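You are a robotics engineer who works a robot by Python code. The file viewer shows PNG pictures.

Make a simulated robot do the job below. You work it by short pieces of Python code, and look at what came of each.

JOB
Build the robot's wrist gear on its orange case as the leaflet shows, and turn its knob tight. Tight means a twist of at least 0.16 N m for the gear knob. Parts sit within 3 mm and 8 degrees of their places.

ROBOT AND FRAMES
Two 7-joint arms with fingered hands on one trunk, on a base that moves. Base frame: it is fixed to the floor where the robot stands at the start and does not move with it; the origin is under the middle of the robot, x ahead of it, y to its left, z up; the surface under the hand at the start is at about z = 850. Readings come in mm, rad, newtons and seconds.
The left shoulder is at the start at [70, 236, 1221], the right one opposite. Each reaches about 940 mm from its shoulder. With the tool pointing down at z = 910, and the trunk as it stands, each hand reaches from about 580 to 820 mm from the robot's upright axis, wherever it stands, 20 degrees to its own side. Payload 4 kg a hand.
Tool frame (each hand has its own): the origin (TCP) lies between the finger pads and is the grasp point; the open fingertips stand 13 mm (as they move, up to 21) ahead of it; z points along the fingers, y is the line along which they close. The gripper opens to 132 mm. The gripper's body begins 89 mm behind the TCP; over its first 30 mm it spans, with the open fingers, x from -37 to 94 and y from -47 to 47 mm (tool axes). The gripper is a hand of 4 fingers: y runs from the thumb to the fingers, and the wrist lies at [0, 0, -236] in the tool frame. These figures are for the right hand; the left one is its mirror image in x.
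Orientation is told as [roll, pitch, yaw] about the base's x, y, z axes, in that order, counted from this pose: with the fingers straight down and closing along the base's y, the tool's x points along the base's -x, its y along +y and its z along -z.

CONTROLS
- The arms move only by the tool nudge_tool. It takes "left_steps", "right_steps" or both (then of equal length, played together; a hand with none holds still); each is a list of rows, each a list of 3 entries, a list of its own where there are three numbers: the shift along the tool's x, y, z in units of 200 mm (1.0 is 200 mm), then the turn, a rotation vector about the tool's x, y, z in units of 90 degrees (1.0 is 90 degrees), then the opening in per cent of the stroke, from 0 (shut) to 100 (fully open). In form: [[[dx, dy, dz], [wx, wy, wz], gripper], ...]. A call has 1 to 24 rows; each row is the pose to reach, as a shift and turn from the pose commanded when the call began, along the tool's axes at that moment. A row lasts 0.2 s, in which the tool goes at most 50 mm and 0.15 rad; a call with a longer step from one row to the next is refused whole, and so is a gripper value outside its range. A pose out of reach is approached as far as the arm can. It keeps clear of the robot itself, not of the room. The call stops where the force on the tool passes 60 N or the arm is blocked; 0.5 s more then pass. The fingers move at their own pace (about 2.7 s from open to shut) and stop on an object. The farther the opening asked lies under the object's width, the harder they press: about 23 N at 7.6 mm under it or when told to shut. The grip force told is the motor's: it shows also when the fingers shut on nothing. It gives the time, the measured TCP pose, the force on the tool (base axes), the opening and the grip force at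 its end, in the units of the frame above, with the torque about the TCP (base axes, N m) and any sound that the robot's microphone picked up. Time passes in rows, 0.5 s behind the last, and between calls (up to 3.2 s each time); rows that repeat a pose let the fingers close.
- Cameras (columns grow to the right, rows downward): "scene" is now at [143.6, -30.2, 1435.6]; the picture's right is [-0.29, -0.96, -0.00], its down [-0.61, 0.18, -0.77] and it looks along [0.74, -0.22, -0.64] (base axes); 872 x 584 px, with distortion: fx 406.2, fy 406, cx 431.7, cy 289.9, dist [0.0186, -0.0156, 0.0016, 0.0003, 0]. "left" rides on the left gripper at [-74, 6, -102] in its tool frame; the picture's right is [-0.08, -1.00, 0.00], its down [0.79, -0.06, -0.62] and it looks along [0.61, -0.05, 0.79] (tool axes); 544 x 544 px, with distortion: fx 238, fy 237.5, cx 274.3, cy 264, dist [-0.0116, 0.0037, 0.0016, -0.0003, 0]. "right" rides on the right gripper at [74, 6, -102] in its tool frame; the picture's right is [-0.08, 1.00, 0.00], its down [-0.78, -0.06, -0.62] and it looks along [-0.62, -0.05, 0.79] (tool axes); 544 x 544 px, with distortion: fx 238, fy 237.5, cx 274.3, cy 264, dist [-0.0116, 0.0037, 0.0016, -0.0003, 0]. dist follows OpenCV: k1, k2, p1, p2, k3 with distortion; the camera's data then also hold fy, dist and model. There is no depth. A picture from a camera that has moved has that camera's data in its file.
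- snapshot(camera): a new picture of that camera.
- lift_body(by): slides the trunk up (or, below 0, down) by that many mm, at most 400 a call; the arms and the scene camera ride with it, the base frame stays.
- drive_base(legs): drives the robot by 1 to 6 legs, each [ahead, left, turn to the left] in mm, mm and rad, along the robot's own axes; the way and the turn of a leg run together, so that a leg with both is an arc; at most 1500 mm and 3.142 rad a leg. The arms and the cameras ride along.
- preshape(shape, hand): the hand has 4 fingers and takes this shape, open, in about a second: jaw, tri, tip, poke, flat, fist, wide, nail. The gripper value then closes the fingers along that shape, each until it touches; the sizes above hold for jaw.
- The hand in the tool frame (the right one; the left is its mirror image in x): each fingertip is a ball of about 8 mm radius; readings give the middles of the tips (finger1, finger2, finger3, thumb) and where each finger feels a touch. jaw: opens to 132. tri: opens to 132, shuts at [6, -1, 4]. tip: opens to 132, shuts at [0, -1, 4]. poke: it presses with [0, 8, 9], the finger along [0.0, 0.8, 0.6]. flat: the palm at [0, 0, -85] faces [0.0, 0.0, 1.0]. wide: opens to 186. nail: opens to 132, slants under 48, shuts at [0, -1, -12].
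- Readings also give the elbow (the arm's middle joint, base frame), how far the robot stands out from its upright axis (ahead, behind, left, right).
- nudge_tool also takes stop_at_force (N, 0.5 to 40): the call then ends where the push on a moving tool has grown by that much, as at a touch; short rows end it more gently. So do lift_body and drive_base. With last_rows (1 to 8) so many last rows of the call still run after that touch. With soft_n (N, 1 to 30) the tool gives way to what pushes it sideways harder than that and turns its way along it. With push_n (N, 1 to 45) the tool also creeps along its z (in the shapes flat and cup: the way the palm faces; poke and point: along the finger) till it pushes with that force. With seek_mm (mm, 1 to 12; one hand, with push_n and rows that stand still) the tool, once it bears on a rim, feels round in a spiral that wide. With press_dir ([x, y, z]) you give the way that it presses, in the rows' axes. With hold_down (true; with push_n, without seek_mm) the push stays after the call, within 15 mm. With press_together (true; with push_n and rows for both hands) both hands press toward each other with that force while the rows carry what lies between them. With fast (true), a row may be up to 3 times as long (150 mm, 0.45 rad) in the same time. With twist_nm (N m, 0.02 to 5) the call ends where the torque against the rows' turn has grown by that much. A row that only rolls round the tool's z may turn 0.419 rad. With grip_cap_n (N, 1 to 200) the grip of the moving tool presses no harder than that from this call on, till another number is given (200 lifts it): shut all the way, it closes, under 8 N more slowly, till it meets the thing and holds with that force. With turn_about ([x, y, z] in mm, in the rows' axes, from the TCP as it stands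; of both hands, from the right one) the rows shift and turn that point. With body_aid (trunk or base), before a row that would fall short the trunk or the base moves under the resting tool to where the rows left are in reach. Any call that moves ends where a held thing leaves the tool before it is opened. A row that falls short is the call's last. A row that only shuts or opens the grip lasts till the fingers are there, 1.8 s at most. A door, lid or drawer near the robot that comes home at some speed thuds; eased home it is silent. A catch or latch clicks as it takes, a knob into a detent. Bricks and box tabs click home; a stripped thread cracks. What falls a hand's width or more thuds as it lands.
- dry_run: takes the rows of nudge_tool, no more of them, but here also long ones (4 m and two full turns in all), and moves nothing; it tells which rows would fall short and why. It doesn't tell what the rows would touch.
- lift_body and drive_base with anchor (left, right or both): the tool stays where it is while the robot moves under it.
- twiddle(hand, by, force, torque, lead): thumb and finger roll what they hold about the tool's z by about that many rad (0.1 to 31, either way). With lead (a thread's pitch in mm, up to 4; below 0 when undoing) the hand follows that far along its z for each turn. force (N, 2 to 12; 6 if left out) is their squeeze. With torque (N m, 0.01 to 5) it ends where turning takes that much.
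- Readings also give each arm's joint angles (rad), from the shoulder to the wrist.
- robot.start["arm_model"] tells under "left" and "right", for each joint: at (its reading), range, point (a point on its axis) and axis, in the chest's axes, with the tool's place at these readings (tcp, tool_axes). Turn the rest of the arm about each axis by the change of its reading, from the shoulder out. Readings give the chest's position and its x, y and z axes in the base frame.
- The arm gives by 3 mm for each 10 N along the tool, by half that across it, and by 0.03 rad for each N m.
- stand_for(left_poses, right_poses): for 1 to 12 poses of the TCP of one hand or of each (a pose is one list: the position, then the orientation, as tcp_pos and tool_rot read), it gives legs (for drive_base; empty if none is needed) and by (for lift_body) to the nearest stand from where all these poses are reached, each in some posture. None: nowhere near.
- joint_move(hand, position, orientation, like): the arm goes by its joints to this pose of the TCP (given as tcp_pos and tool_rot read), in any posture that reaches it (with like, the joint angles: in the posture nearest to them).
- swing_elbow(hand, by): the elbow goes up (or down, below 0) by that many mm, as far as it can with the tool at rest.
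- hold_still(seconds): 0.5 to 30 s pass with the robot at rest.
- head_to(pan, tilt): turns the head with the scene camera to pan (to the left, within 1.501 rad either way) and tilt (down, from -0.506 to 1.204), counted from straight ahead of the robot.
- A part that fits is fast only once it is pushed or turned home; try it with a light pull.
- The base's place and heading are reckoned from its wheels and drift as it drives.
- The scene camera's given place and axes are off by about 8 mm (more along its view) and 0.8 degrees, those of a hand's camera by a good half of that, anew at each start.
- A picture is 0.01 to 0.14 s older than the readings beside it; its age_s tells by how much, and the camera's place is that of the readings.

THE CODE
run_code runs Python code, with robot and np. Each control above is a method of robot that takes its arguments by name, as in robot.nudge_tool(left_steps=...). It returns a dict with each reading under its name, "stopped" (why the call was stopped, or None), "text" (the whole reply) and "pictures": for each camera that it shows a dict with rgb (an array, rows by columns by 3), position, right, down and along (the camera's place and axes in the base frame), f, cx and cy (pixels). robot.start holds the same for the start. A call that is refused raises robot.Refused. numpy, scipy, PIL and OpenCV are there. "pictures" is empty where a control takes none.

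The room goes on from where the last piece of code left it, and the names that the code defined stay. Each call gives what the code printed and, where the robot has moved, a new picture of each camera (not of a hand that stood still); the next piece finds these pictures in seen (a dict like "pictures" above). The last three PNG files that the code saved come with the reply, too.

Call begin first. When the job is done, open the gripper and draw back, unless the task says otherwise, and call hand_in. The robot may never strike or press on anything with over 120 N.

Request:
begin()

```text
The code runs in /workdir/runs/start0.
clock: 0.0
left_tcp_pos: [477.0, -94.4, 1171.3]
left_tool_rot: [0.002, 0.002, 0.001]
left_contact_force: [-0.1, 0.2, 0.8]
left_moment: [-0.04, 0.01, -0.01]
left_width: 131.6
left_gripper_force: 0.1
left_shape: jaw
left_fingertips: [[-23.3, 74.0, 4.8], [0.4, 73.3, 5.0], [22.7, 73.6, 5.2], [0.3, -76.3, 3.9]]
left_joint angles: [2.522, -0.147, -2.053, 1.401, -1.1, 1.028, -1.576]
left_elbow: [278.4, 157.5, 1490.7]
right_tcp_pos: [422.4, -522.7, 1132.5]
right_tool_rot: [0.003, 0.002, -0.001]
right_contact_force: [-0.4, 0.5, 0.5]
right_moment: [0.0, 0.01, 0.0]
right_width: 132.1
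right_gripper_force: 0.0
right_shape: jaw
right_fingertips: [[23.0, 74.6, 5.5], [0.2, 73.5, 5.1], [-23.6, 74.1, 4.7], [0.0, -75.1, 4.4]]
right_joint angles: [-0.112, 2.248, 0.141, 1.705, -1.463, 0.663, 0.26]
right_elbow: [125.9, -506.9, 1437.9]
trunk travel left (down, up): [-700.0, 240.0]
robot x, y, heading: [-2.4, -1.0, -0.001]
stands out: [577.0, 288.0, 298.0, 610.0]
chest position: [2.6, -3.1, 1220.5]
chest axes: [[1.0, 0.0, -0.0028], [0.0, 1.0, 0.0022], [0.0028, -0.0022, 1.0]]
head pan, tilt: [-0.293, 0.686]
at 0 s; pictures: scene, right, left
```

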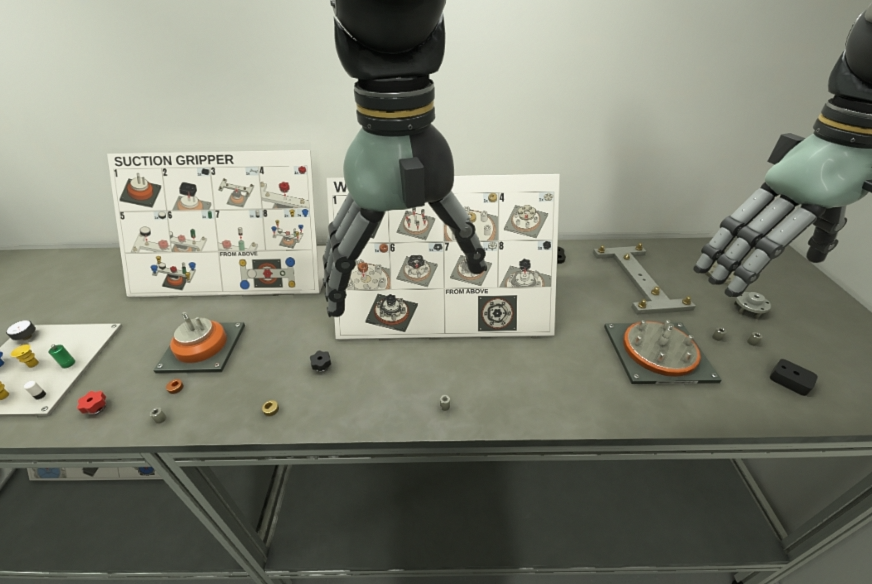

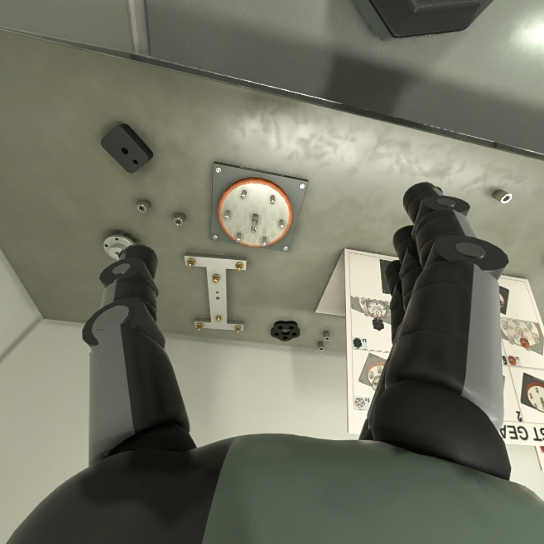

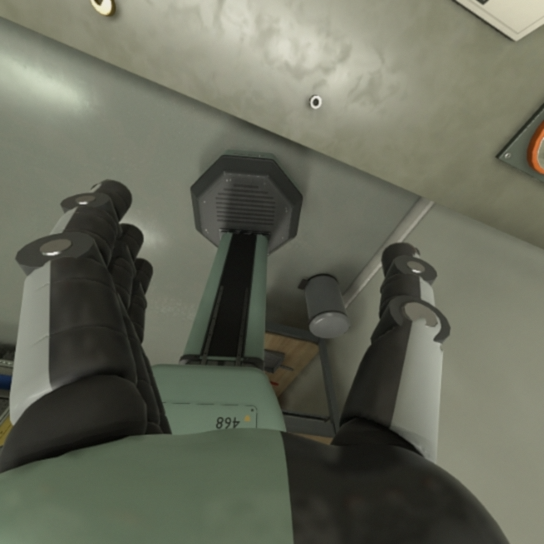

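```python
import os, json
print(robot.start.keys())
for k,v in robot.start.items():
    if k not in ('pictures','text'): print(k, v)
for k,p in robot.start['pictures'].items():
    print(k, {a:(b if a!='rgb' else b.shape) for a,b in p.items()})
print(os.listdir('.'))
print([m for m in dir(robot) if not m.startswith('_')])
```

```text
dict_keys(['stopped', 'text', 'clock', 'left_tcp_pos', 'left_tool_rot', 'left_contact_force', 'left_moment', 'left_width', 'left_gripper_force', 'left_shape', 'left_fingertips', 'left_joint angles', 'left_elbow', 'right_tcp_pos', 'right_tool_rot', 'right_contact_force', 'right_moment', 'right_width', 'right_gripper_force', 'right_shape', 'right_fingertips', 'right_joint angles', 'right_elbow', 'trunk travel left (down, up)', 'robot x, y, heading', 'stands out', 'chest position', 'chest axes', 'head pan, tilt', 'pictures', 'arm_model'])
stopped None
clock 0.0
left_tcp_pos [477.0, -94.4, 1171.3]
left_tool_rot [0.002, 0.002, 0.001]
left_contact_force [-0.1, 0.2, 0.8]
left_moment [-0.04, 0.01, -0.01]
left_width 131.6
left_gripper_force 0.1
left_shape jaw
left_fingertips [[-23.3, 74.0, 4.8], [0.4, 73.3, 5.0], [22.7, 73.6, 5.2], [0.3, -76.3, 3.9]]
left_joint angles [2.522, -0.147, -2.053, 1.401, -1.1, 1.028, -1.576]
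left_elbow [278.4, 157.5, 1490.7]
right_tcp_pos [422.4, -522.7, 1132.5]
right_tool_rot [0.003, 0.002, -0.001]
right_contact_force [-0.4, 0.5, 0.5]
right_moment [0.0, 0.01, 0.0]
right_width 132.1
right_gripper_force 0.0
right_shape jaw
right_fingertips [[23.0, 74.6, 5.5], [0.2, 73.5, 5.1], [-23.6, 74.1, 4.7], [0.0, -75.1, 4.4]]
right_joint angles [-0.112, 2.248, 0.141, 1.705, -1.463, 0.663, 0.26]
right_elbow [125.9, -506.9, 1437.9]
trunk travel left (down, up) [-700.0, 240.0]
robot x, y, heading [-2.4, -1.0, -0.001]
stands out [577.0, 288.0, 298.0, 610.0]
chest position [2.6, -3.1, 1220.5]
chest axes [[1.0, 0.0, -0.0028], [0.0, 1.0, 0.0022], [0.0028, -0.0022, 1.0]]
head pan, tilt [-0.293, 0.686]
arm_model {'left': {'at': [2.52218, -0.14661, -2.05181, 1.40167, -1.09956, 1.02748, -1.57638], 'range': [[-1.15192, 2.96706], [-0.40143, 2.56563], [-2.56563, 2.56563], [0.03491, 2.51327], [-1.46608, 1.46608], [-2.00713, 2.00713], [-3.00197, 3.00197]], 'point': [[66.6, 164.9, 0.1], [66.6, 238.2, -0.1], [126.2, 223.1, 84.1], [274.8, 160.5, 268.8], [401.4, -88.6, 231.3], [468.8, -88.3, 191.0], [469.1, -88.5, 136.0]], 'axis': [[0.0, -1.0, 0.0022], [-0.8159, 0.0013, 0.5782], [-0.572, 0.1443, -0.8074], [0.7624, 0.4567, -0.4585], [-0.5129, -0.0056, -0.8584], [-0.0054, 1.0, -0.0033], [-0.0047, 0.0032, 1.0]], 'slides': [False, False, False, False, False, False, False], 'tcp': [469.9, -89.1, -45.3], 'tool_axes': [[-1.0, 0.0001, -0.0047], [0.0001, 1.0, -0.0032], [0.0047, -0.0032, -1.0]]}, 'right': {'at': [-0.11083, 2.24868, 0.14085, 1.70466, -1.46171, 0.66392, 0.26075], 'range': [[-1.15192, 2.96706], [-0.40143, 2.56563], [-2.56563, 2.56563], [0.03491, 2.51327], [-1.46608, 1.46608], [-2.00713, 2.00713], [-3.00197, 3.00197]], 'point': [[66.6, -159.6, 0.8], [66.6, -232.8, 1.0], [73.6, -313.9, 66.1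], [121.4, -500.2, 218.2], [401.7, -470.5, 214.7], [414.4, -517.4, 153.1], [414.7, -517.6, 98.1]], 'axis': [[0.0, -1.0, 0.0022], [-0.9942, 0.0002, 0.1079], [0.0676, -0.7776, 0.6251], [-0.0563, 0.6226, 0.7805], [0.2, -0.7589, 0.6198], [0.9662, 0.2577, 0.0037], [0.0047, -0.0035, -1.0]], 'slides': [False, False, False, False, False, False, False], 'tcp': [415.5, -518.2, -83.2], 'tool_axes': [[-1.0, 0.0002, -0.0047], [0.0002, 1.0, -0.0035], [0.0047, -0.0035, -1.0]]}}
scene {'position': array([ 143.6,  -30.2, 1435.6]), 'right': array([-0.2891, -0.9573, -0.0013]), 'down': array([-0.6088,  0.1849, -0.7715]), 'along': array([ 0.7388, -0.2222, -0.6362]), 'f': 406.2, 'cx': 431.7, 'cy': 289.9, 'fy': 406.0, 'dist': array([ 0.0186, -0.0156,  0.0016,  0.0003,  0.    ]), 'model': 'radial', 'age_s': 0.05, 'rgb': (584, 872, 3)}
right {'position': array([ 349. , -519. , 1234.2]), 'right': array([0.0776, 0.997 , 0.0016]), 'down': array([ 0.785 , -0.0621,  0.6164]), 'along': array([ 0.6147, -0.0465, -0.7874]), 'f': 238.0, 'cx': 274.3, 'cy': 264.0, 'fy': 237.5, 'dist': array([-0.0116,  0.0037,  0.0016, -0.0003,  0.    ]), 'model': 'radial', 'age_s': 0.036, 'rgb': (544, 544, 3)}
left {'position': array([ 550.3,  -89.6, 1272.7]), 'right': array([ 0.0777, -0.997 , -0.002 ]), 'down': array([-0.784 , -0.0623,  0.6176]), 'along': array([-0.6158, -0.0464, -0.7865]), 'f': 238.0, 'cx': 274.3, 'cy': 264.0, 'fy': 237.5, 'dist': array([-0.0116,  0.0037,  0.0016, -0.0003,  0.    ]), 'model': 'radial', 'age_s': 0.028, 'rgb': (544, 544, 3)}
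['now.json', '.link', '.new', '.mark', '.shown', 'printed.txt', 'pics']
['Refused', 'start']
at 0 s; pictures: none, as the robot has not moved
```

```python
helpers = r'''
import numpy as np, cv2, time, pickle, os
from PIL import Image, ImageDraw
from scipy.spatial.transform import Rotation as Rot
np.set_printoptions(precision=3, suppress=True, linewidth=160)
R0=np.diag([-1.,1,-1])
def rpy2R(rpy): return Rot.from_euler('xyz',rpy).as_matrix()@R0
def R2rpy(R): return Rot.from_matrix(R@R0.T).as_euler('xyz')
def Kd(p):
    K=np.array([[p['f'],0,p['cx']],[0,p['fy'],p['cy']],[0,0,1.]]); return K,np.array(p['dist'],float)
def camR(p):
    M=np.array([p['right'],p['down'],p['along']],float).T
    u,s,vt=np.linalg.svd(M); return u@vt
def ray(p,uv):
    K,d=Kd(p); n=cv2.undistortPoints(np.array(uv,float).reshape(-1,1,2),K,d).reshape(-1,2)
    v=np.c_[n,np.ones(len(n))]@camR(p).T
    v/=np.linalg.norm(v,axis=1)[:,None]
    return v[0] if np.ndim(uv)==1 else v
def onz(p,uv,z):
    v=ray(p,uv); o=np.array(p['position'],float)
    if v.ndim==1: return o+v*(z-o[2])/v[2]
    return o+v*((z-o[2])/v[:,2])[:,None]
def proj(p,X):
    K,d=Kd(p); X=np.array(X,float); Xc=(X.reshape(-1,3)-p['position'])@camR(p)
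    uv=cv2.projectPoints(Xc,np.zeros(3),np.zeros(3),K,d)[0].reshape(-1,2)
    return uv[0] if X.ndim==1 else uv
def tri(obs):
    A=np.zeros((3,3));b=np.zeros(3)
    for p,uv in obs:
        v=ray(p,uv);M=np.eye(3)-np.outer(v,v);A+=M;b+=M@p['position']
    X=np.linalg.solve(A,b)
    return X,[np.round(proj(p,X)-np.array(uv),1) for p,uv in obs]
def crop(p,box,s=4,name='c.png',grid=0,marks=None,rot=False,gamma=1.0):
    rgb=p['rgb'] if isinstance(p,dict) else p
    x0,y0,x1,y1=[int(round(b)) for b in box]
    im=Image.fromarray(np.asarray(rgb).astype(np.uint8)).crop((x0,y0,x1,y1)).resize((int((x1-x0)*s),int((y1-y0)*s)),Image.BICUBIC)
    if gamma!=1.0: im=Image.fromarray((255*(np.array(im)/255.)**gamma).astype(np.uint8))
    d=ImageDraw.Draw(im)
    if grid:
        for x in range(-(-x0//grid)*grid,x1,grid):
            X=(x-x0+.5)*s; d.line([(X,0),(X,8)],fill=(255,255,0)); d.text((X+2,8),str(x),fill=(255,255,0))
        for y in range(-(-y0//grid)*grid,y1,grid):
            Y=(y-y0+.5)*s; d.line([(0,Y),(8,Y)],fill=(255,255,0)); d.text((10,Y-5),str(y),fill=(255,255,0))
    if marks is not None:
        for m in marks:
            X=(m[0]-x0+.5)*s;Y=(m[1]-y0+.5)*s
            d.line([(X-4,Y),(X+4,Y)],fill=(255,0,0));d.line([(X,Y-4),(X,Y+4)],fill=(255,0,0))
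    if rot: im=im.rotate(180)
    if name: im.save(name)
    return im
def plane_view(p,o,ex,ey,w,h,res,name=None):
    # o: top-left corner, ex: right, ey: down; w,h in mm; res px/mm
    W=int(w*res);H=int(h*res)
    gx,gy=np.meshgrid((np.arange(W)+.5)/res,(np.arange(H)+.5)/res)
    X=np.array(o)+gx.reshape(-1,1)*np.array(ex)+gy.reshape(-1,1)*np.array(ey)
    Xc=(X-p['position'])@camR(p)
    x=Xc[:,0]/Xc[:,2];y=Xc[:,1]/Xc[:,2];k1,k2,p1,p2,k3=p['dist'];r2=x*x+y*y
    f=1+k1*r2+k2*r2*r2
    u=p['f']*(x*f+2*p1*x*y+p2*(r2+2*x*x))+p['cx'];v=p['fy']*(y*f+p1*(r2+2*y*y)+2*p2*x*y)+p['cy']
    u[Xc[:,2]<=0]=-10
    im=cv2.remap(np.asarray(p['rgb']).astype(np.uint8),u.reshape(H,W).astype(np.float32),v.reshape(H,W).astype(np.float32),cv2.INTER_CUBIC)
    if name: Image.fromarray(im).save(name)
    return im
def topview(p,c,z,half=50,res=8,name=None,grid=10,marks=None,gamma=1.0):
    # up = +x, right = -y
    o=np.array([c[0]+half,c[1]+half,z]); a=plane_view(p,o,[0,-1,0],[-1,0,0],2*half,2*half,res)
    if gamma!=1.0: a=(255*(a/255.)**gamma).astype(np.uint8)
    im=Image.fromarray(a);d=ImageDraw.Draw(im)
    if grid:
        for y in range(int(np.ceil((c[1]-half)/grid))*grid,int(c[1]+half)+1,grid):
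            X=(o[1]-y)*res; d.line([(X,0),(X,8)],fill=(255,255,0)); d.text((X+2,8),str(y),fill=(255,255,0))
        for x in range(int(np.ceil((c[0]-half)/grid))*grid,int(c[0]+half)+1,grid):
            Y=(o[0]-x)*res; d.line([(0,Y),(8,Y)],fill=(255,255,0)); d.text((10,Y-5),str(x),fill=(255,255,0))
    if marks is not None:
        for m in marks:
            X=(o[1]-m[1])*res;Y=(o[0]-m[0])*res
            d.line([(X-5,Y),(X+5,Y)],fill=(255,0,0));d.line([(X,Y-5),(X,Y+5)],fill=(255,0,0))
            if len(m)>2 and m[2]<200: d.ellipse([X-m[2]*res,Y-m[2]*res,X+m[2]*res,Y+m[2]*res],outline=(255,0,0))
    if name: im.save(name)
    return im
def hcat(ims,name):
    ims=[Image.fromarray(i) if isinstance(i,np.ndarray) else i for i in ims]
    W=sum(i.width for i in ims);H=max(i.height for i in ims);o=Image.new('RGB',(W,H));x=0
    for i in ims:o.paste(i,(x,0));x+=i.width
    if name:o.save(name)
    return o
'''
open('helpers.py','w').write(helpers)
exec(helpers)
P=robot.start['pictures']; S0=P['scene']; R0p=P['right']; L0p=P['left']
for n,uv in dict(edgeL=(0,447),edgeR=(860,437),case=(661,350),knob=(320,362),brass=(270,408),sp1=(445,404),sp2=(157,416),orange=(175,386),red=(92,403),case2=(198,350),flange=(753,305),sp3=(719,335),sp4=(755,340),block=(793,377),leafBL=(335,338),leafBR=(555,335),knob2=(561,256),back=(100,248)).items():
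    print(n,onz(S0,uv,850))
print(tri([(S0,(445,399)),(L0p,(316,101)),(R0p,(506,197))]))
crop(S0,(320,165,570,345),5,'a.png')
crop(S0,(570,220,840,410),5,'b.png')
crop(R0p,(80,100,360,370),4,'c.png',rot=True)
```

```text
edgeL [653.674 515.113 850.   ]
edgeR [ 281.275 -774.733  850.   ]
case [ 523.917 -602.056  850.   ]
knob [682.133  25.296 850.   ]
brass [605.403 113.523 850.   ]
sp1 [ 527.417 -168.722  850.   ]
sp2 [643.933 290.712 850.   ]
orange [701.37  273.128 850.   ]
red [703.953 401.587 850.   ]
case2 [781.053 246.045 850.   ]
flange [ 574.798 -882.597  850.   ]
sp3 [ 524.085 -739.972  850.   ]
sp4 [ 493.    -796.488  850.   ]
block [ 402.598 -782.766  850.   ]
leafBL [736.027  -8.287 850.   ]
leafBR [ 617.181 -428.967  850.   ]
knob2 [ 857.728 -584.71   850.   ]
back [1237.629  536.212  850.   ]
(array([ 527.172, -158.037,  867.297]), [array([-5.9,  0.5]), array([5.5, 3.3]), array([-1.3,  0.4])])
at 0 s; pictures: a.png, b.png, c.png
```

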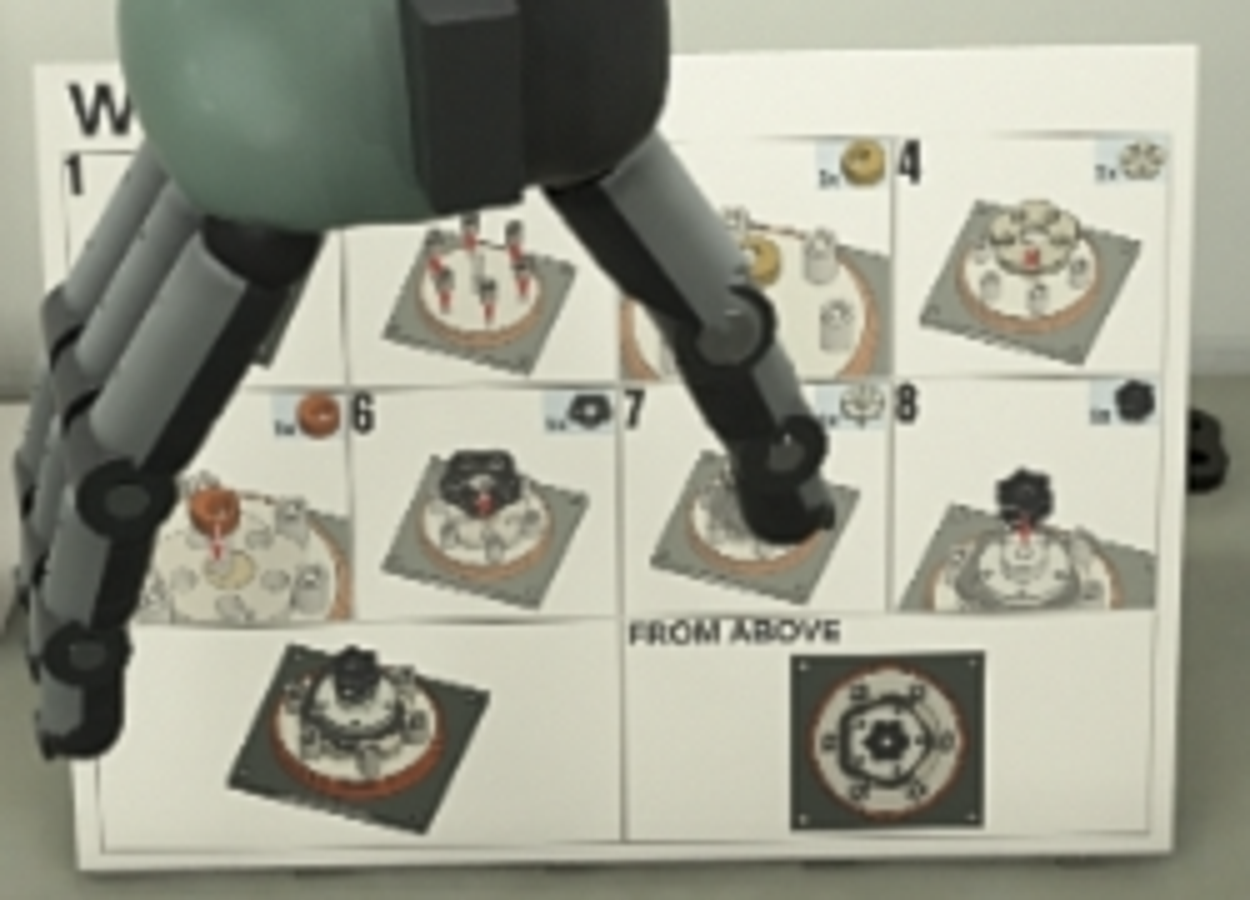

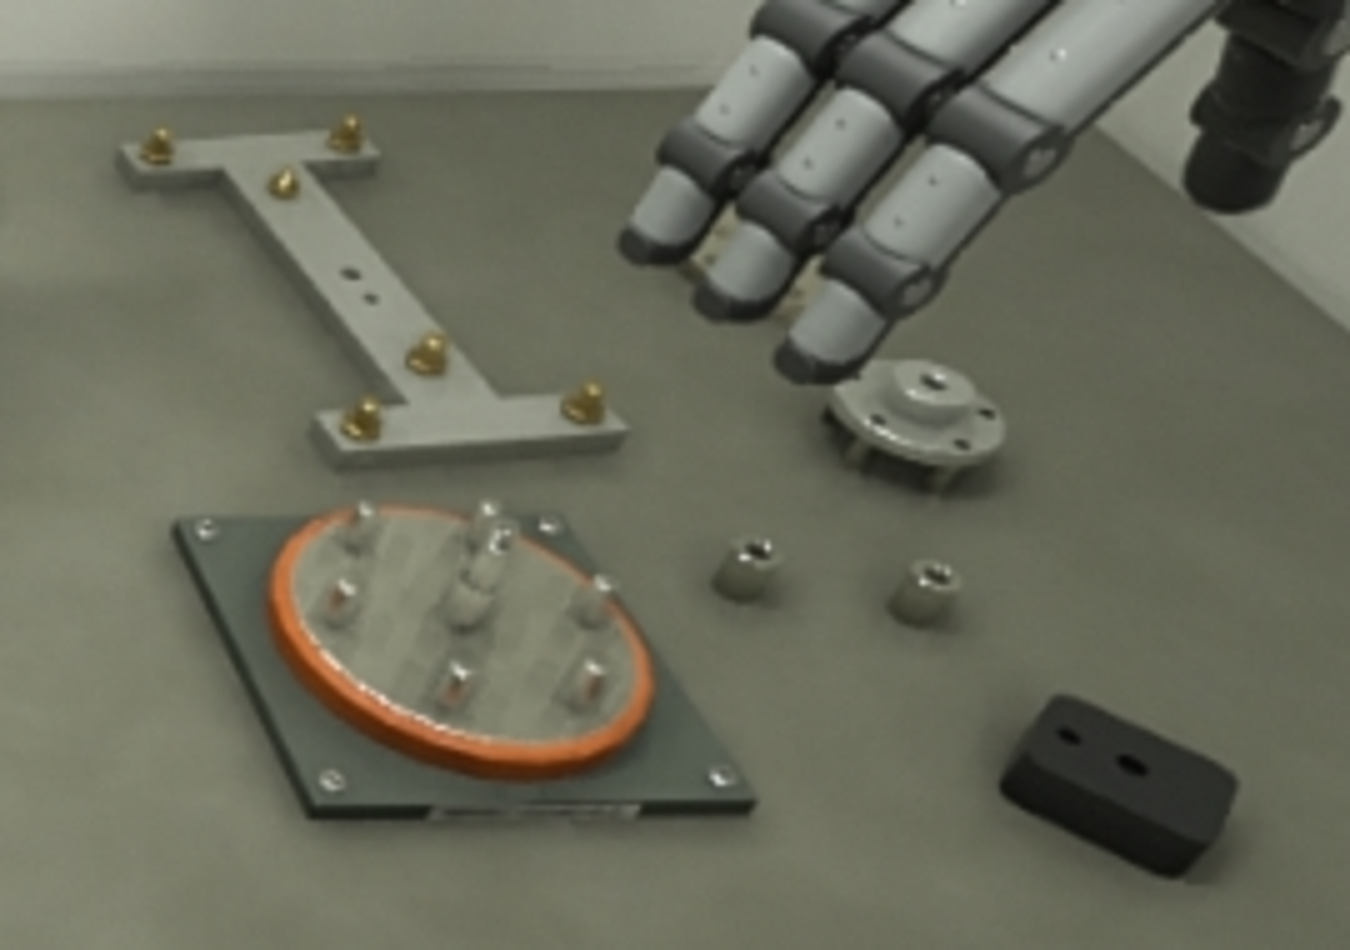

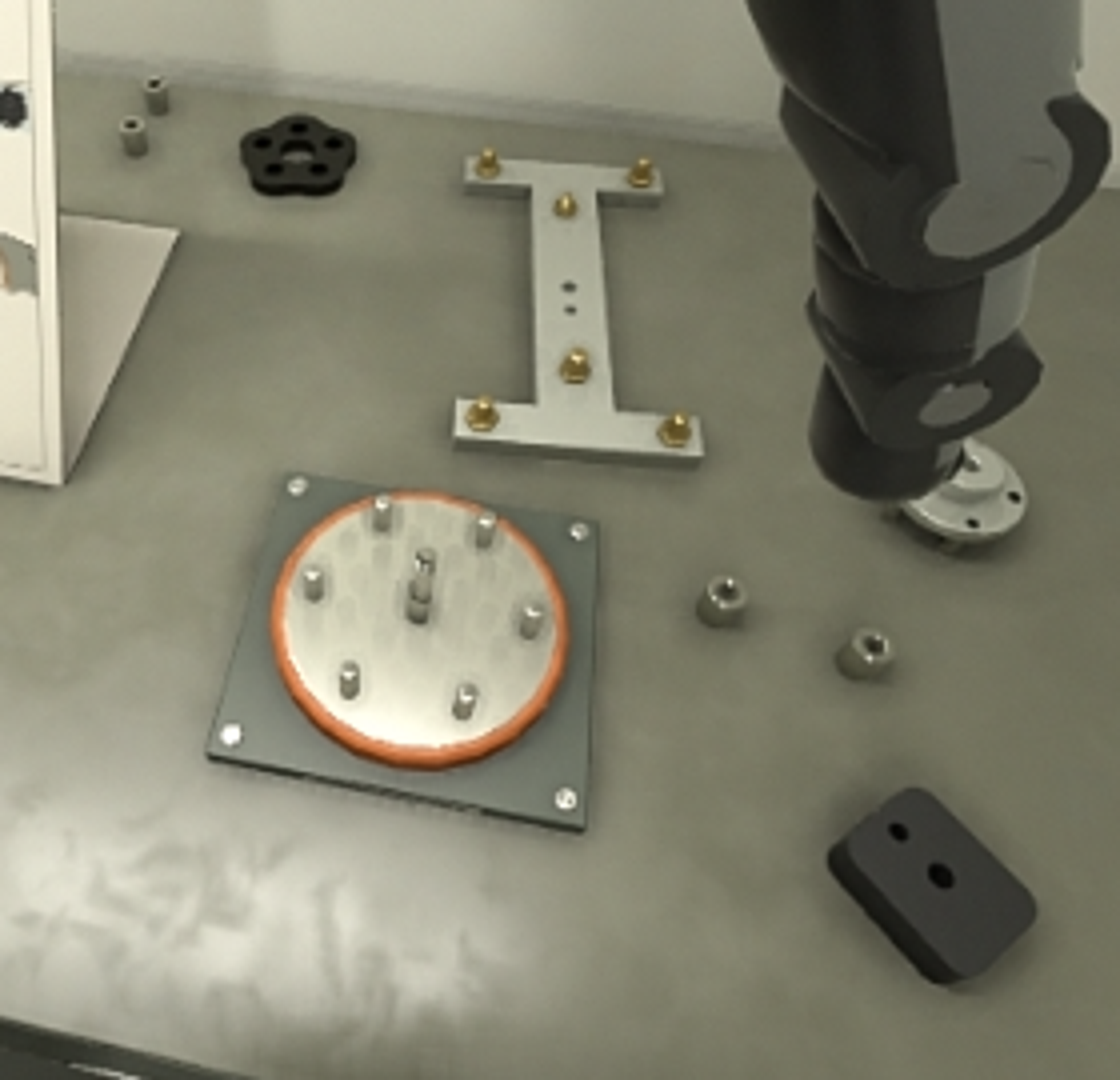

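```python
h2 = r'''
ST={}
def upd(r):
    for k,v in r.items():
        if k not in('pictures',): ST[k]=v
    global LAST
    LAST=r
    return r
def pose(h):
    return np.array(ST[h+'_tcp_pos'],float), rpy2R(ST[h+'_tool_rot'])
GRIP={'left':100,'right':100}
def brief(h,r=None):
    s=ST
    print(h,'pos',s[h+'_tcp_pos'],'rot',s[h+'_tool_rot'],'F',s[h+'_contact_force'],'M',s[h+'_moment'],'w',s[h+'_width'],'gf',s[h+'_gripper_force'],'stopped:',s.get('stopped'))
def mkrows(h,wps,step=40,rstep=0.13,grip=None,start=None):
    p0,Rr=pose(h) if start is None else start
    g=GRIP[h] if grip is None else grip
    rows=[];pp,Rp=p0,Rr
    for (p,R) in wps:
        p=pp if p is None else np.array(p,float); R=Rp if R is None else R
        rv=Rot.from_matrix(Rp.T@R).as_rotvec()
        n=max(1,int(np.ceil(np.linalg.norm(p-pp)/step)),int(np.ceil(np.linalg.norm(rv)/rstep)))
        for i in range(1,n+1):
            t=i/n; pi=pp+(p-pp)*t; Ri=Rp@Rot.from_rotvec(rv*t).as_matrix()
            rows.append([list(map(float,Rr.T@(pi-p0)/200)),list(map(float,Rot.from_matrix(Rr.T@Ri).as_rotvec()/(np.pi/2))),float(g)])
        pp,Rp=p,R
    return rows
def nudge(h,rows,**kw):
    r=robot.nudge_tool(**{h+'_steps':rows},**kw); GRIP[h]=rows[-1][2]; return upd(r)
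def move(h,p=None,R=None,grip=None,step=40,rstep=0.13,quiet=False,**kw):
    p0,Rr=pose(h)
    p=p0 if p is None else np.array(p,float); R=Rr if R is None else R
    for it in range(6):
        rows=mkrows(h,[(p,R)],step,rstep,grip)
        r=nudge(h,rows[:24],**kw)
        if len(rows)<=24 or r['stopped']: break
    if not quiet: brief(h)
    return r
def dry(h,wps):
    rows=mkrows(h,wps,step=4000,rstep=1.5)
    return robot.dry_run(**{h+'_steps':rows})
def down(yaw,roll=0,pitch=0): return rpy2R([roll,pitch,yaw])
PICS={}
def snap(cam,name=None):
    r=upd(robot.snapshot(camera=cam)); p=r['pictures'][cam]
    p=dict(p); p['st']={k:v for k,v in ST.items() if k not in('text','arm_model')}
    if name:
        PICS[name]=p; os.makedirs('pk',exist_ok=True); pickle.dump(p,open('pk/%s.pk'%name,'wb'))
    return p
'''
open('h2.py','w').write(h2); exec(h2)
upd(robot.start)
d=dry('left',[([450,300,1200],down(0))]); print(d['text'])
```

```text
every row is in reach
left fingertips at the last pose, as now bent (base frame): [[472.0, 376.0, 1195.0], [449.0, 376.0, 1195.0], [426.0, 376.0, 1195.0], [448.0, 226.0, 1197.0]]
at 0 s; pictures: scene
```

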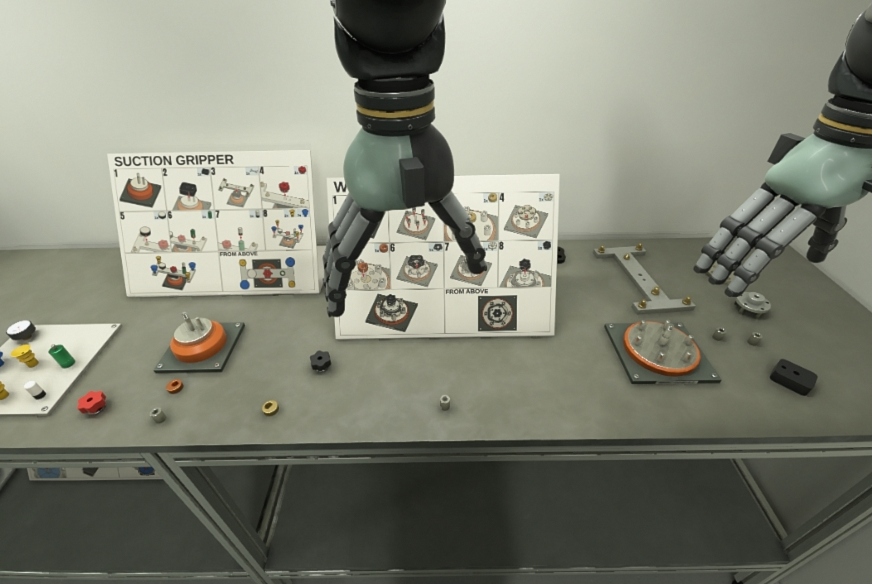

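```python
move('left',[430,330,1200],down(0))
print(LAST['text'])
p=snap('scene','s1')
crop(p,(320,165,570,345),5,'a.png')
```

```text
left pos [427.8, 331.7, 1200.3] rot [0.002, 0.002, 0.001] F [0.1, -1.1, 0.4] M [-0.04, -0.02, 0.0] w 131.7 gf 0.2 stopped: None
clock: 3.5
left_tcp_pos: [427.8, 331.7, 1200.3]
left_tool_rot: [0.002, 0.002, 0.001]
left_contact_force: [0.1, -1.1, 0.4]
left_moment: [-0.04, -0.02, 0.0]
left_width: 131.7
left_gripper_force: 0.2
left_shape: jaw
left_fingertips: [[-23.3, 74.0, 4.8], [0.4, 73.3, 5.0], [22.7, 73.6, 5.2], [0.3, -76.3, 3.9]]
left_joint angles: [2.946, 0.698, -2.56, 1.92, -1.44, 0.876, -2.375]
left_elbow: [151.0, 447.8, 1486.5]
right_tcp_pos: [422.4, -522.2, 1132.6]
right_tool_rot: [0.003, 0.002, -0.001]
right_contact_force: [0.2, 0.1, 0.2]
right_moment: [0.03, -0.04, 0.01]
right_width: 132.1
right_gripper_force: 0.1
right_shape: jaw
right_fingertips: [[23.0, 74.6, 5.5], [0.2, 73.5, 5.1], [-23.6, 74.1, 4.7], [0.0, -75.1, 4.4]]
right_joint angles: [-0.115, 2.248, 0.138, 1.7, -1.461, 0.665, 0.257]
right_elbow: [129.9, -501.8, 1438.2]
left joints allow a turn about the tool's z of: [0.524, -5.236]
trunk travel left (down, up): [-700.0, 240.0]
robot x, y, heading: [-2.4, -1.0, -0.001]
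stands out: [529.0, 288.0, 529.0, 610.0]
chest position: [2.0, -2.1, 1221.4]
chest axes: [[1.0, 0.0, -0.0024], [0.0, 1.0, 0.0006], [0.0024, -0.0006, 1.0]]
head pan, tilt: [-0.293, 0.686]
at 3 s; pictures: scene, left, a.png
```

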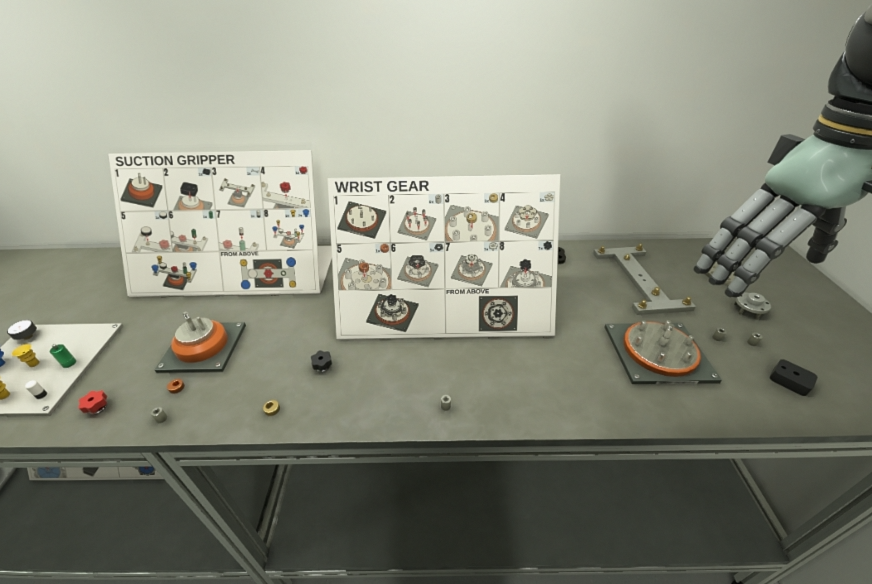

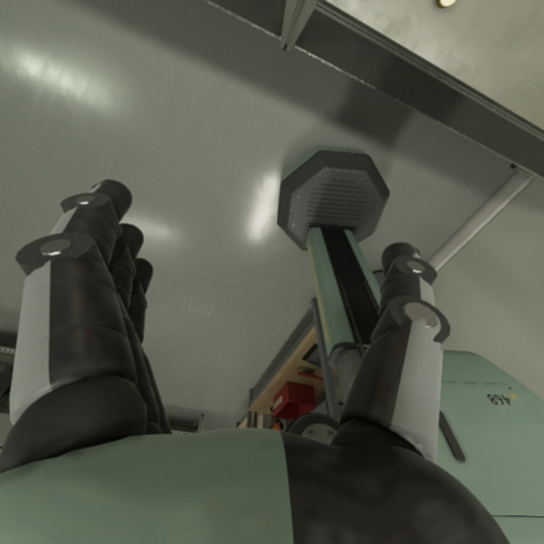

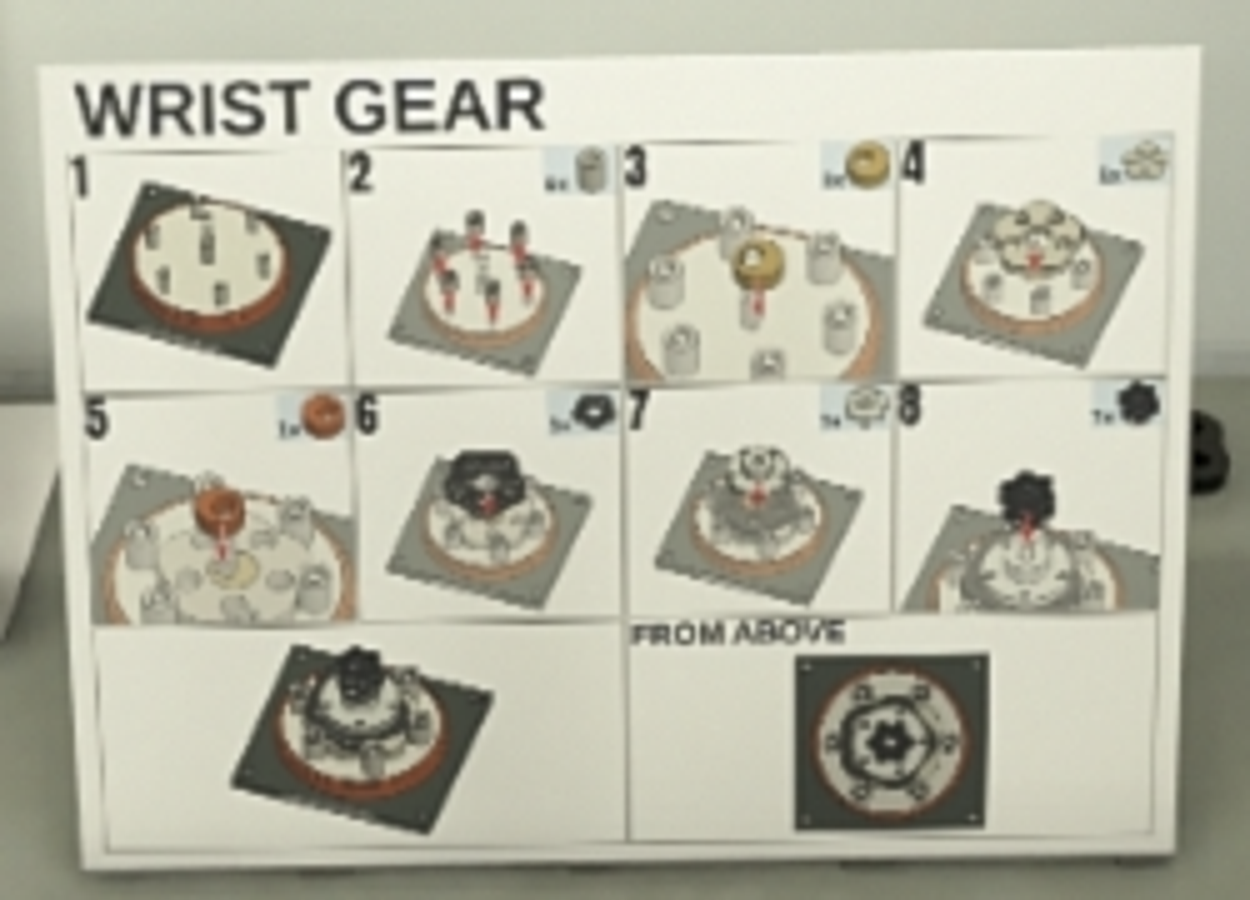

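```python
ims=[]
for i,(pan,tilt) in enumerate([(-1.3,0.8),(0.6,0.7),(1.45,0.7)]):
    r=upd(robot.head_to(pan=pan,tilt=tilt)); p=snap('scene','look%d'%i)
    Image.fromarray(p['rgb']).save('l%d.png'%i)
r=upd(robot.head_to(pan=-0.6,tilt=1.15)); p=snap('scene','look3')
```

```text
at 11 s; pictures: scene, l0.png, l1.png, l2.png
```

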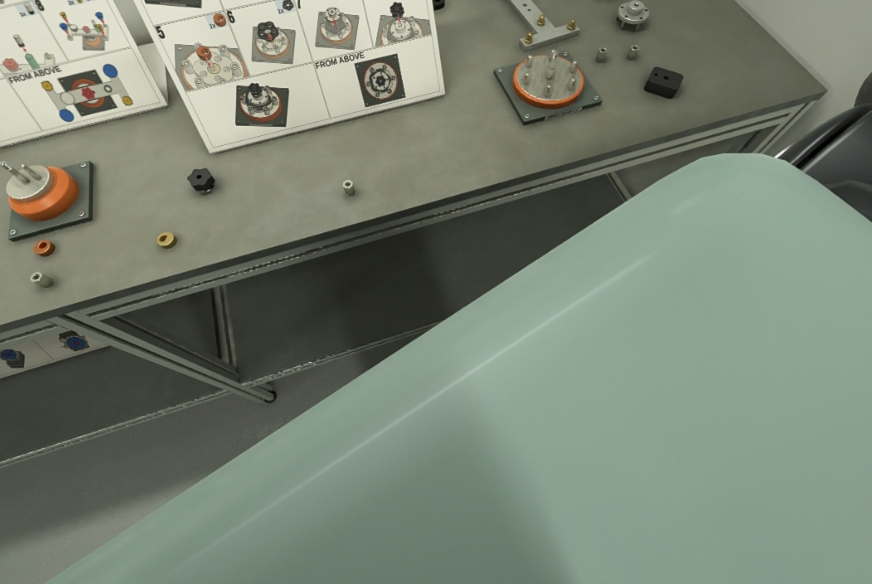

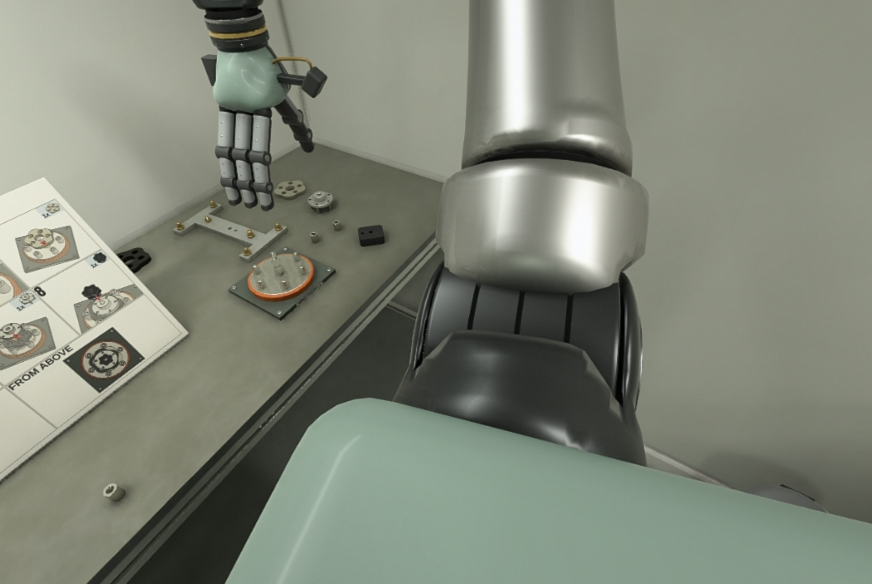

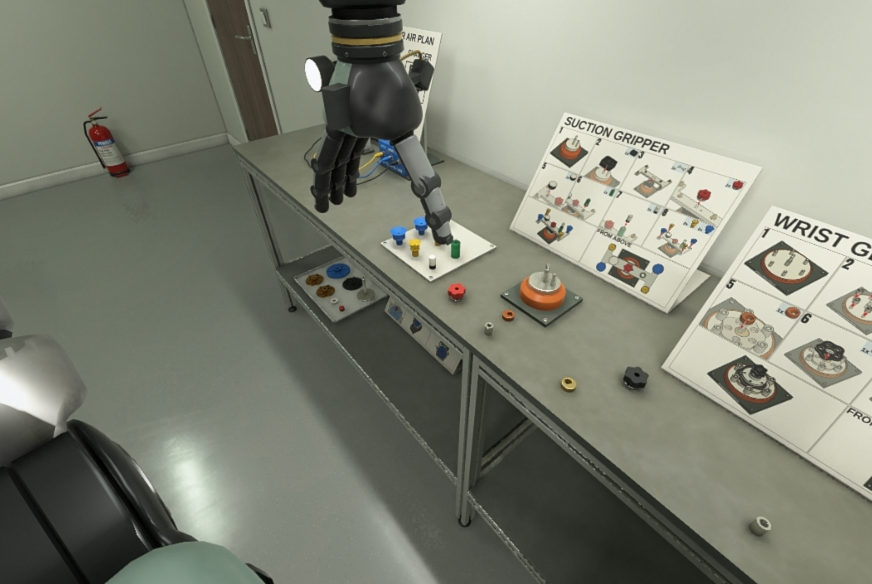

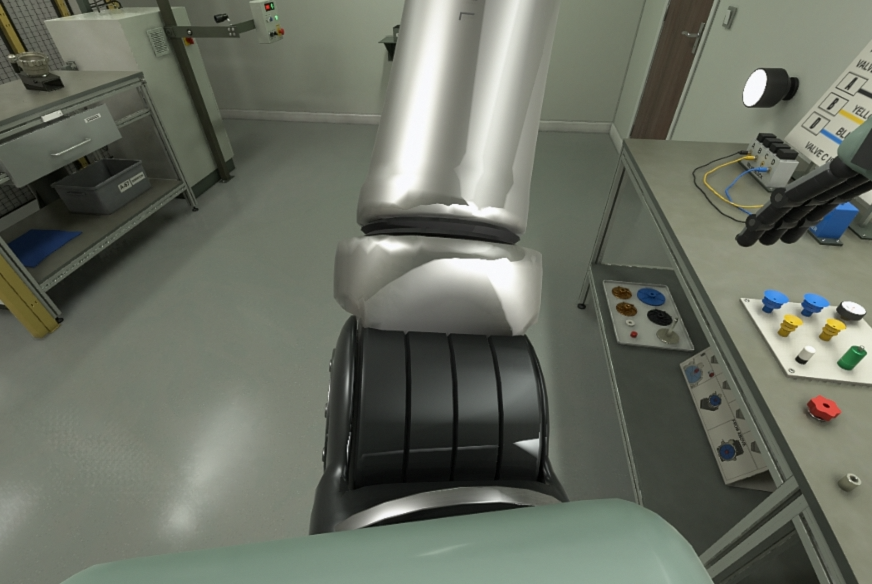

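```python
s1=PICS['s1']
BL=onz(s1,(336,338.5),853);BR=onz(s1,(554.5,335),853)
ex=(BR-BL);Wd=np.linalg.norm(ex);ex/=Wd
def hitplane(p,uv,o,n):
    v=ray(p,uv);return p['position']+v*((o-p['position'])@n)/(v@n)
from scipy.optimize import least_squares
hn=np.array([-ex[1],ex[0],0])
def f(x):
    up=hn*np.sin(x[0])+np.array([0,0,1])*np.cos(x[0])
    return np.r_[proj(s1,BL+up*x[1])-(327.7,177.8),proj(s1,BR+up*x[1])-(559.8,173.7)]
o=least_squares(f,[0.5,300]);print(BL,BR,Wd,hn,o.x,o.fun)
up=hn*np.sin(o.x[0])+np.array([0,0,1])*np.cos(o.x[0]);Hh=o.x[1]
TL=BL+up*Hh;TR=BR+up*Hh;print(TL,TR)
nl=np.cross(ex,up);print(nl)
print(tri([(s1,(559.8,173.7)),(PICS['look0'],(45,178))]), tri([(s1,(554.5,335)),(PICS['look0'],(188,335)),(R0p,(345,249))]))
for n,uv in dict(blk=(285,330),r5=(326,337),r6=(320,347),foot=(315,312)).items(): print(n,onz(R0p,uv,855))
for n,uv in dict(cream=(290,189),corner=(307,141),corner2=(440,182)).items(): print(n,onz(PICS['look0'],uv,852))
```

```text
[731.451  -8.641 853.   ] [ 615.827 -425.454  853.   ] 432.552148363126 [ 0.964 -0.267  0.   ] [  0.537 309.195] [ 0.475 -0.933  0.346  0.93 ]
[ 883.791  -50.901 1118.722] [ 768.167 -467.713 1118.722]
[-0.828  0.23   0.511]
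(array([ 681.422, -405.287, 1157.3  ]), [array([-1.1,  4.2]), array([-3.1, -5.2])]) (array([ 605.296, -405.845,  865.541]), [array([-5. ,  1.3]), array([ 1.2, -6.5]), array([ 0.2, -2.7])])
blk [ 863.654 -530.655  855.   ]
r5 [ 902.827 -423.09   855.   ]
r6 [ 948.572 -437.153  855.   ]
foot [ 799.13  -455.204  855.   ]
cream [ 675.427 -875.954  852.   ]
corner [  760.186 -1131.573   852.   ]
corner2 [  310.334 -1014.406   852.   ]
at 11 s; pictures: none, as the robot has not moved
```

```python
upd(robot.head_to(pan=-0.3,tilt=0.7))
Rl=down(-0.27,0,-np.radians(60))
print(Rl)
def leafpose(a,b,dist=55):
    # a: mm from left edge, b: mm from bottom edge of the point to look at
    X=BL+ex*a+up*b
    return X+nl*dist+up*(74-30)
wps=[([520,-400,1150],down(-0.27,0,-0.5))]+[(leafpose(a,b),Rl) for a,b in [(370,230),(265,230),(165,230),(60,230),(60,140),(165,140),(265,140),(370,140),(320,50),(110,50)]]
for w in wps: print(w[0])
d=dry('right',wps);print(d['text'])
```

```text
[[-0.482  0.267  0.835]
 [ 0.133  0.964 -0.231]
 [-0.866  0.    -0.5  ]]
[520, -400, 1150]
[ 722.    -389.992 1116.597]
[ 750.067 -288.813 1116.597]
[ 776.798 -192.451 1116.597]
[ 804.865  -91.272 1116.597]
[ 760.522  -78.972 1039.251]
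[ 732.455 -180.151 1039.251]
[ 705.724 -276.512 1039.251]
[ 677.657 -377.691 1039.251]
[ 646.679 -317.21   961.905]
[ 702.814 -114.851  961.905]
right hand would fall short: row 4, 5, 6, 7, 8, 11 (row 4: joint 1, 2 at its end (1 is at the shoulder); short by 41.0 mm and 0.0 rad; another posture of the arm reaches the last pose; with body_aid the robot looks for a place from which the rows are in reach)
right fingertips at the last pose, as now bent (base frame): [[714.0, -42.0, 940.0], [725.0, -45.0, 959.0], [736.0, -48.0, 979.0], [684.0, -188.0, 960.0]]
at 13 s; pictures: scene
```

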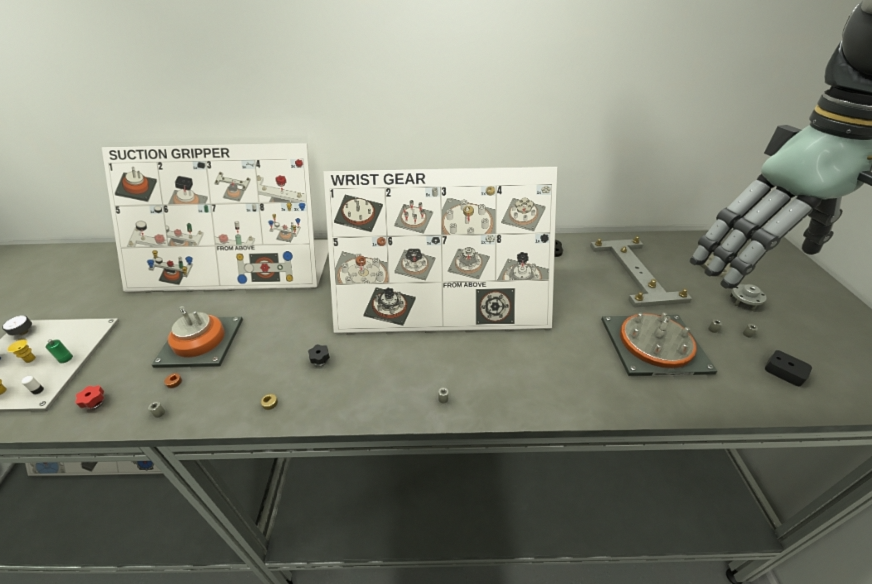

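```python
h3=r'''
from scipy.optimize import least_squares
AM=robot.start['arm_model']
def fkc(h,q,pts=False):
    m=AM[h];Rm=np.eye(3);t=np.zeros(3);P=[]
    for i in range(7):
        a=np.array(m['axis'][i]);a=a/np.linalg.norm(a);c=np.array(m['point'][i])
        P.append(Rm@c+t)
        Ri=Rot.from_rotvec(a*(q[i]-m['at'][i])).as_matrix()
        t=t+Rm@(c-Ri@c);Rm=Rm@Ri
    p=Rm@np.array(m['tcp'])+t;R=Rm@np.array(m['tool_axes']).T
    return (p,R,np.array(P)) if pts else (p,R)
def chest():
    return np.array(ST['chest position'],float),np.array(ST['chest axes'],float).T
def fk(h,q,ch=None):
    c,C=chest() if ch is None else ch
    p,R,P=fkc(h,q,True);return c+C@p,C@R,c+P@C.T
def ik(h,p,R,q0,ch=None,w=0.0):
    c,C=chest() if ch is None else ch
    pc=C.T@(np.array(p)-c);Rc=C.T@R;rg=np.array(AM[h]['range']);mid=rg.mean(1);hw=(rg[:,1]-rg[:,0])/2
    def f(q):
        a,B=fkc(h,q);return np.r_[a-pc,200*Rot.from_matrix(B.T@Rc).as_rotvec(),w*((q-mid)/hw)**3,0.05*(q-q0)]
    o=least_squares(f,np.clip(q0,rg[:,0]+1e-3,rg[:,1]-1e-3),bounds=(rg[:,0],rg[:,1]),max_nfev=60)
    return o.x,np.linalg.norm(o.fun[:6]),np.min(np.minimum(o.x-rg[:,0],rg[:,1]-o.x))
def iks(h,p,R,n=20,ch=None):
    rg=np.array(AM[h]['range']);out=[];rs=np.random.RandomState(0)
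    for i in range(n):
        q,e,m=ik(h,p,R,rs.uniform(rg[:,0],rg[:,1]),ch,w=3.0)
        if e<2 and not any(np.abs(q-o[0]).max()<0.3 for o in out): out.append((q,e,m))
    return sorted(out,key=lambda o:-o[2])
def Q(h): return np.array(ST[h+'_joint angles'])
'''
open('h3.py','w').write(h3);exec(h3)
for h in('left','right'): print(fk(h,Q(h)),pose(h))
for w in [wps[1],wps[4],wps[10]]:
    print(w[0])
    for q,e,m in iks('right',w[0],w[1],12): print('  ',q,round(e,2),round(m,2),fk('right',q)[2][3])
```

```text
(array([ 423.537,  332.046, 1202.224]), array([[-1.   , -0.   ,  0.001],
       [-0.   ,  1.   ,  0.   ],
       [-0.001,  0.   , -1.   ]]), array([[  68.6  ,  162.8  , 1221.439],
       [  68.616,  236.1  , 1221.286],
       [  84.073,  303.189, 1299.581],
       [ 148.052,  446.591, 1487.882],
       [ 381.529,  288.563, 1488.788],
       [ 423.358,  332.053, 1438.528],
       [ 423.447,  332.066, 1383.527]])) (array([ 427.8,  331.5, 1200.4]), array([[-1.   , -0.001, -0.002],
       [-0.001,  1.   ,  0.002],
       [ 0.002,  0.002, -1.   ]]))
(array([ 417.146, -521.558, 1135.373]), array([[-1.   ,  0.001, -0.001],
       [ 0.002,  1.   , -0.001],
       [ 0.001, -0.001, -1.   ]]), array([[  68.602, -161.7  , 1221.944],
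       [  68.603, -234.901, 1222.1  ],
       [  76.023, -316.084, 1287.05 ],
       [ 124.81 , -502.638, 1438.525],
       [ 405.244, -474.475, 1433.413],
       [ 417.377, -521.348, 1371.677],
       [ 417.367, -521.411, 1316.676]])) (array([ 422.3, -522.2, 1132.6]), array([[-1.   ,  0.001, -0.002],
       [ 0.001,  1.   ,  0.003],
       [ 0.002,  0.003, -1.   ]]))
[ 722.    -389.992 1116.597]
   [ 0.646  0.225  0.224  1.856 -0.601 -1.468 -0.958] 0.03 0.54 [ 296.039 -319.533  971.531]
   [ 1.495  1.071 -1.238  1.801 -1.095 -0.791  0.676] 0.1 0.37 [ 261.386 -525.578 1218.157]
   [ 2.393 -0.316  2.53   1.871  0.351 -0.404  1.965] 0.09 0.04 [ 316.039 -143.546 1450.29 ]
   [ 1.006 -0.351  0.497  1.763  1.324 -1.062  2.98 ] 0.07 0.02 [ 363.203 -129.65  1067.828]
[ 804.865  -91.272 1116.597]
   [ 1.153  0.187 -0.767  1.383 -0.616 -1.486 -0.079] 0.02 0.52 [ 393.528 -278.008 1102.792]
   [ 1.103  0.184 -0.787  1.423 -0.236 -1.505 -0.425] 0.05 0.5 [ 387.061 -276.743 1086.07 ]
   [ 1.07   0.091 -0.869  1.367  0.717 -1.477 -1.28 ] 0.03 0.49 [ 383.78  -242.671 1072.854]
   [ 1.847  0.186 -1.771  1.241 -1.216 -0.704  1.237] 0.06 0.25 [ 404.276 -268.62  1310.662]
[ 702.814 -114.851  961.905]
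   [ 0.935  0.473 -1.091  1.771 -0.455 -1.509  0.15 ] 0.02 0.5 [ 336.308 -368.631 1042.86 ]
   [ 0.513 -0.108 -0.642  1.65   1.337 -0.977 -2.118] 0.17 0.13 [ 259.108 -179.222  935.239]
at 13 s; pictures: none, as the robot has not moved
```

```python
pt=[560,-450,1180]
q,e,m=ik('right',pt,Rl,np.array([1.495,1.071,-1.238,1.801,-1.095,-0.791,0.676]),w=3);print(q,e,m,fk('right',q)[2][3])
r=upd(robot.joint_move(hand='right',position=pt,orientation=list(map(float,R2rpy(Rl))),like=list(map(float,q))))
brief('right');print(Q('right'),ST['right_elbow'])
d=dry('right',wps[1:]);print(d['text'])
```

```text
[ 1.939  1.496 -1.426  2.259 -1.357 -0.53   0.902] 0.13723527313291636 0.10910405323198824 [ 120.341 -578.94  1247.463]
right pos [561.0, -450.5, 1179.0] rot [-0.006, -1.049, -0.269] F [-0.7, -0.2, 0.1] M [0.04, -0.02, 0.01] w 132.1 gf 0.0 stopped: None
[ 1.564  1.487 -1.025  2.271 -1.401 -0.541  0.909] [125.0, -580.7, 1236.2]
every row is in reach
right fingertips at the last pose, as now bent (base frame): [[713.0, -40.0, 942.0], [724.0, -43.0, 962.0], [735.0, -46.0, 982.0], [684.0, -186.0, 962.0]]
at 18 s; pictures: scene, right
```

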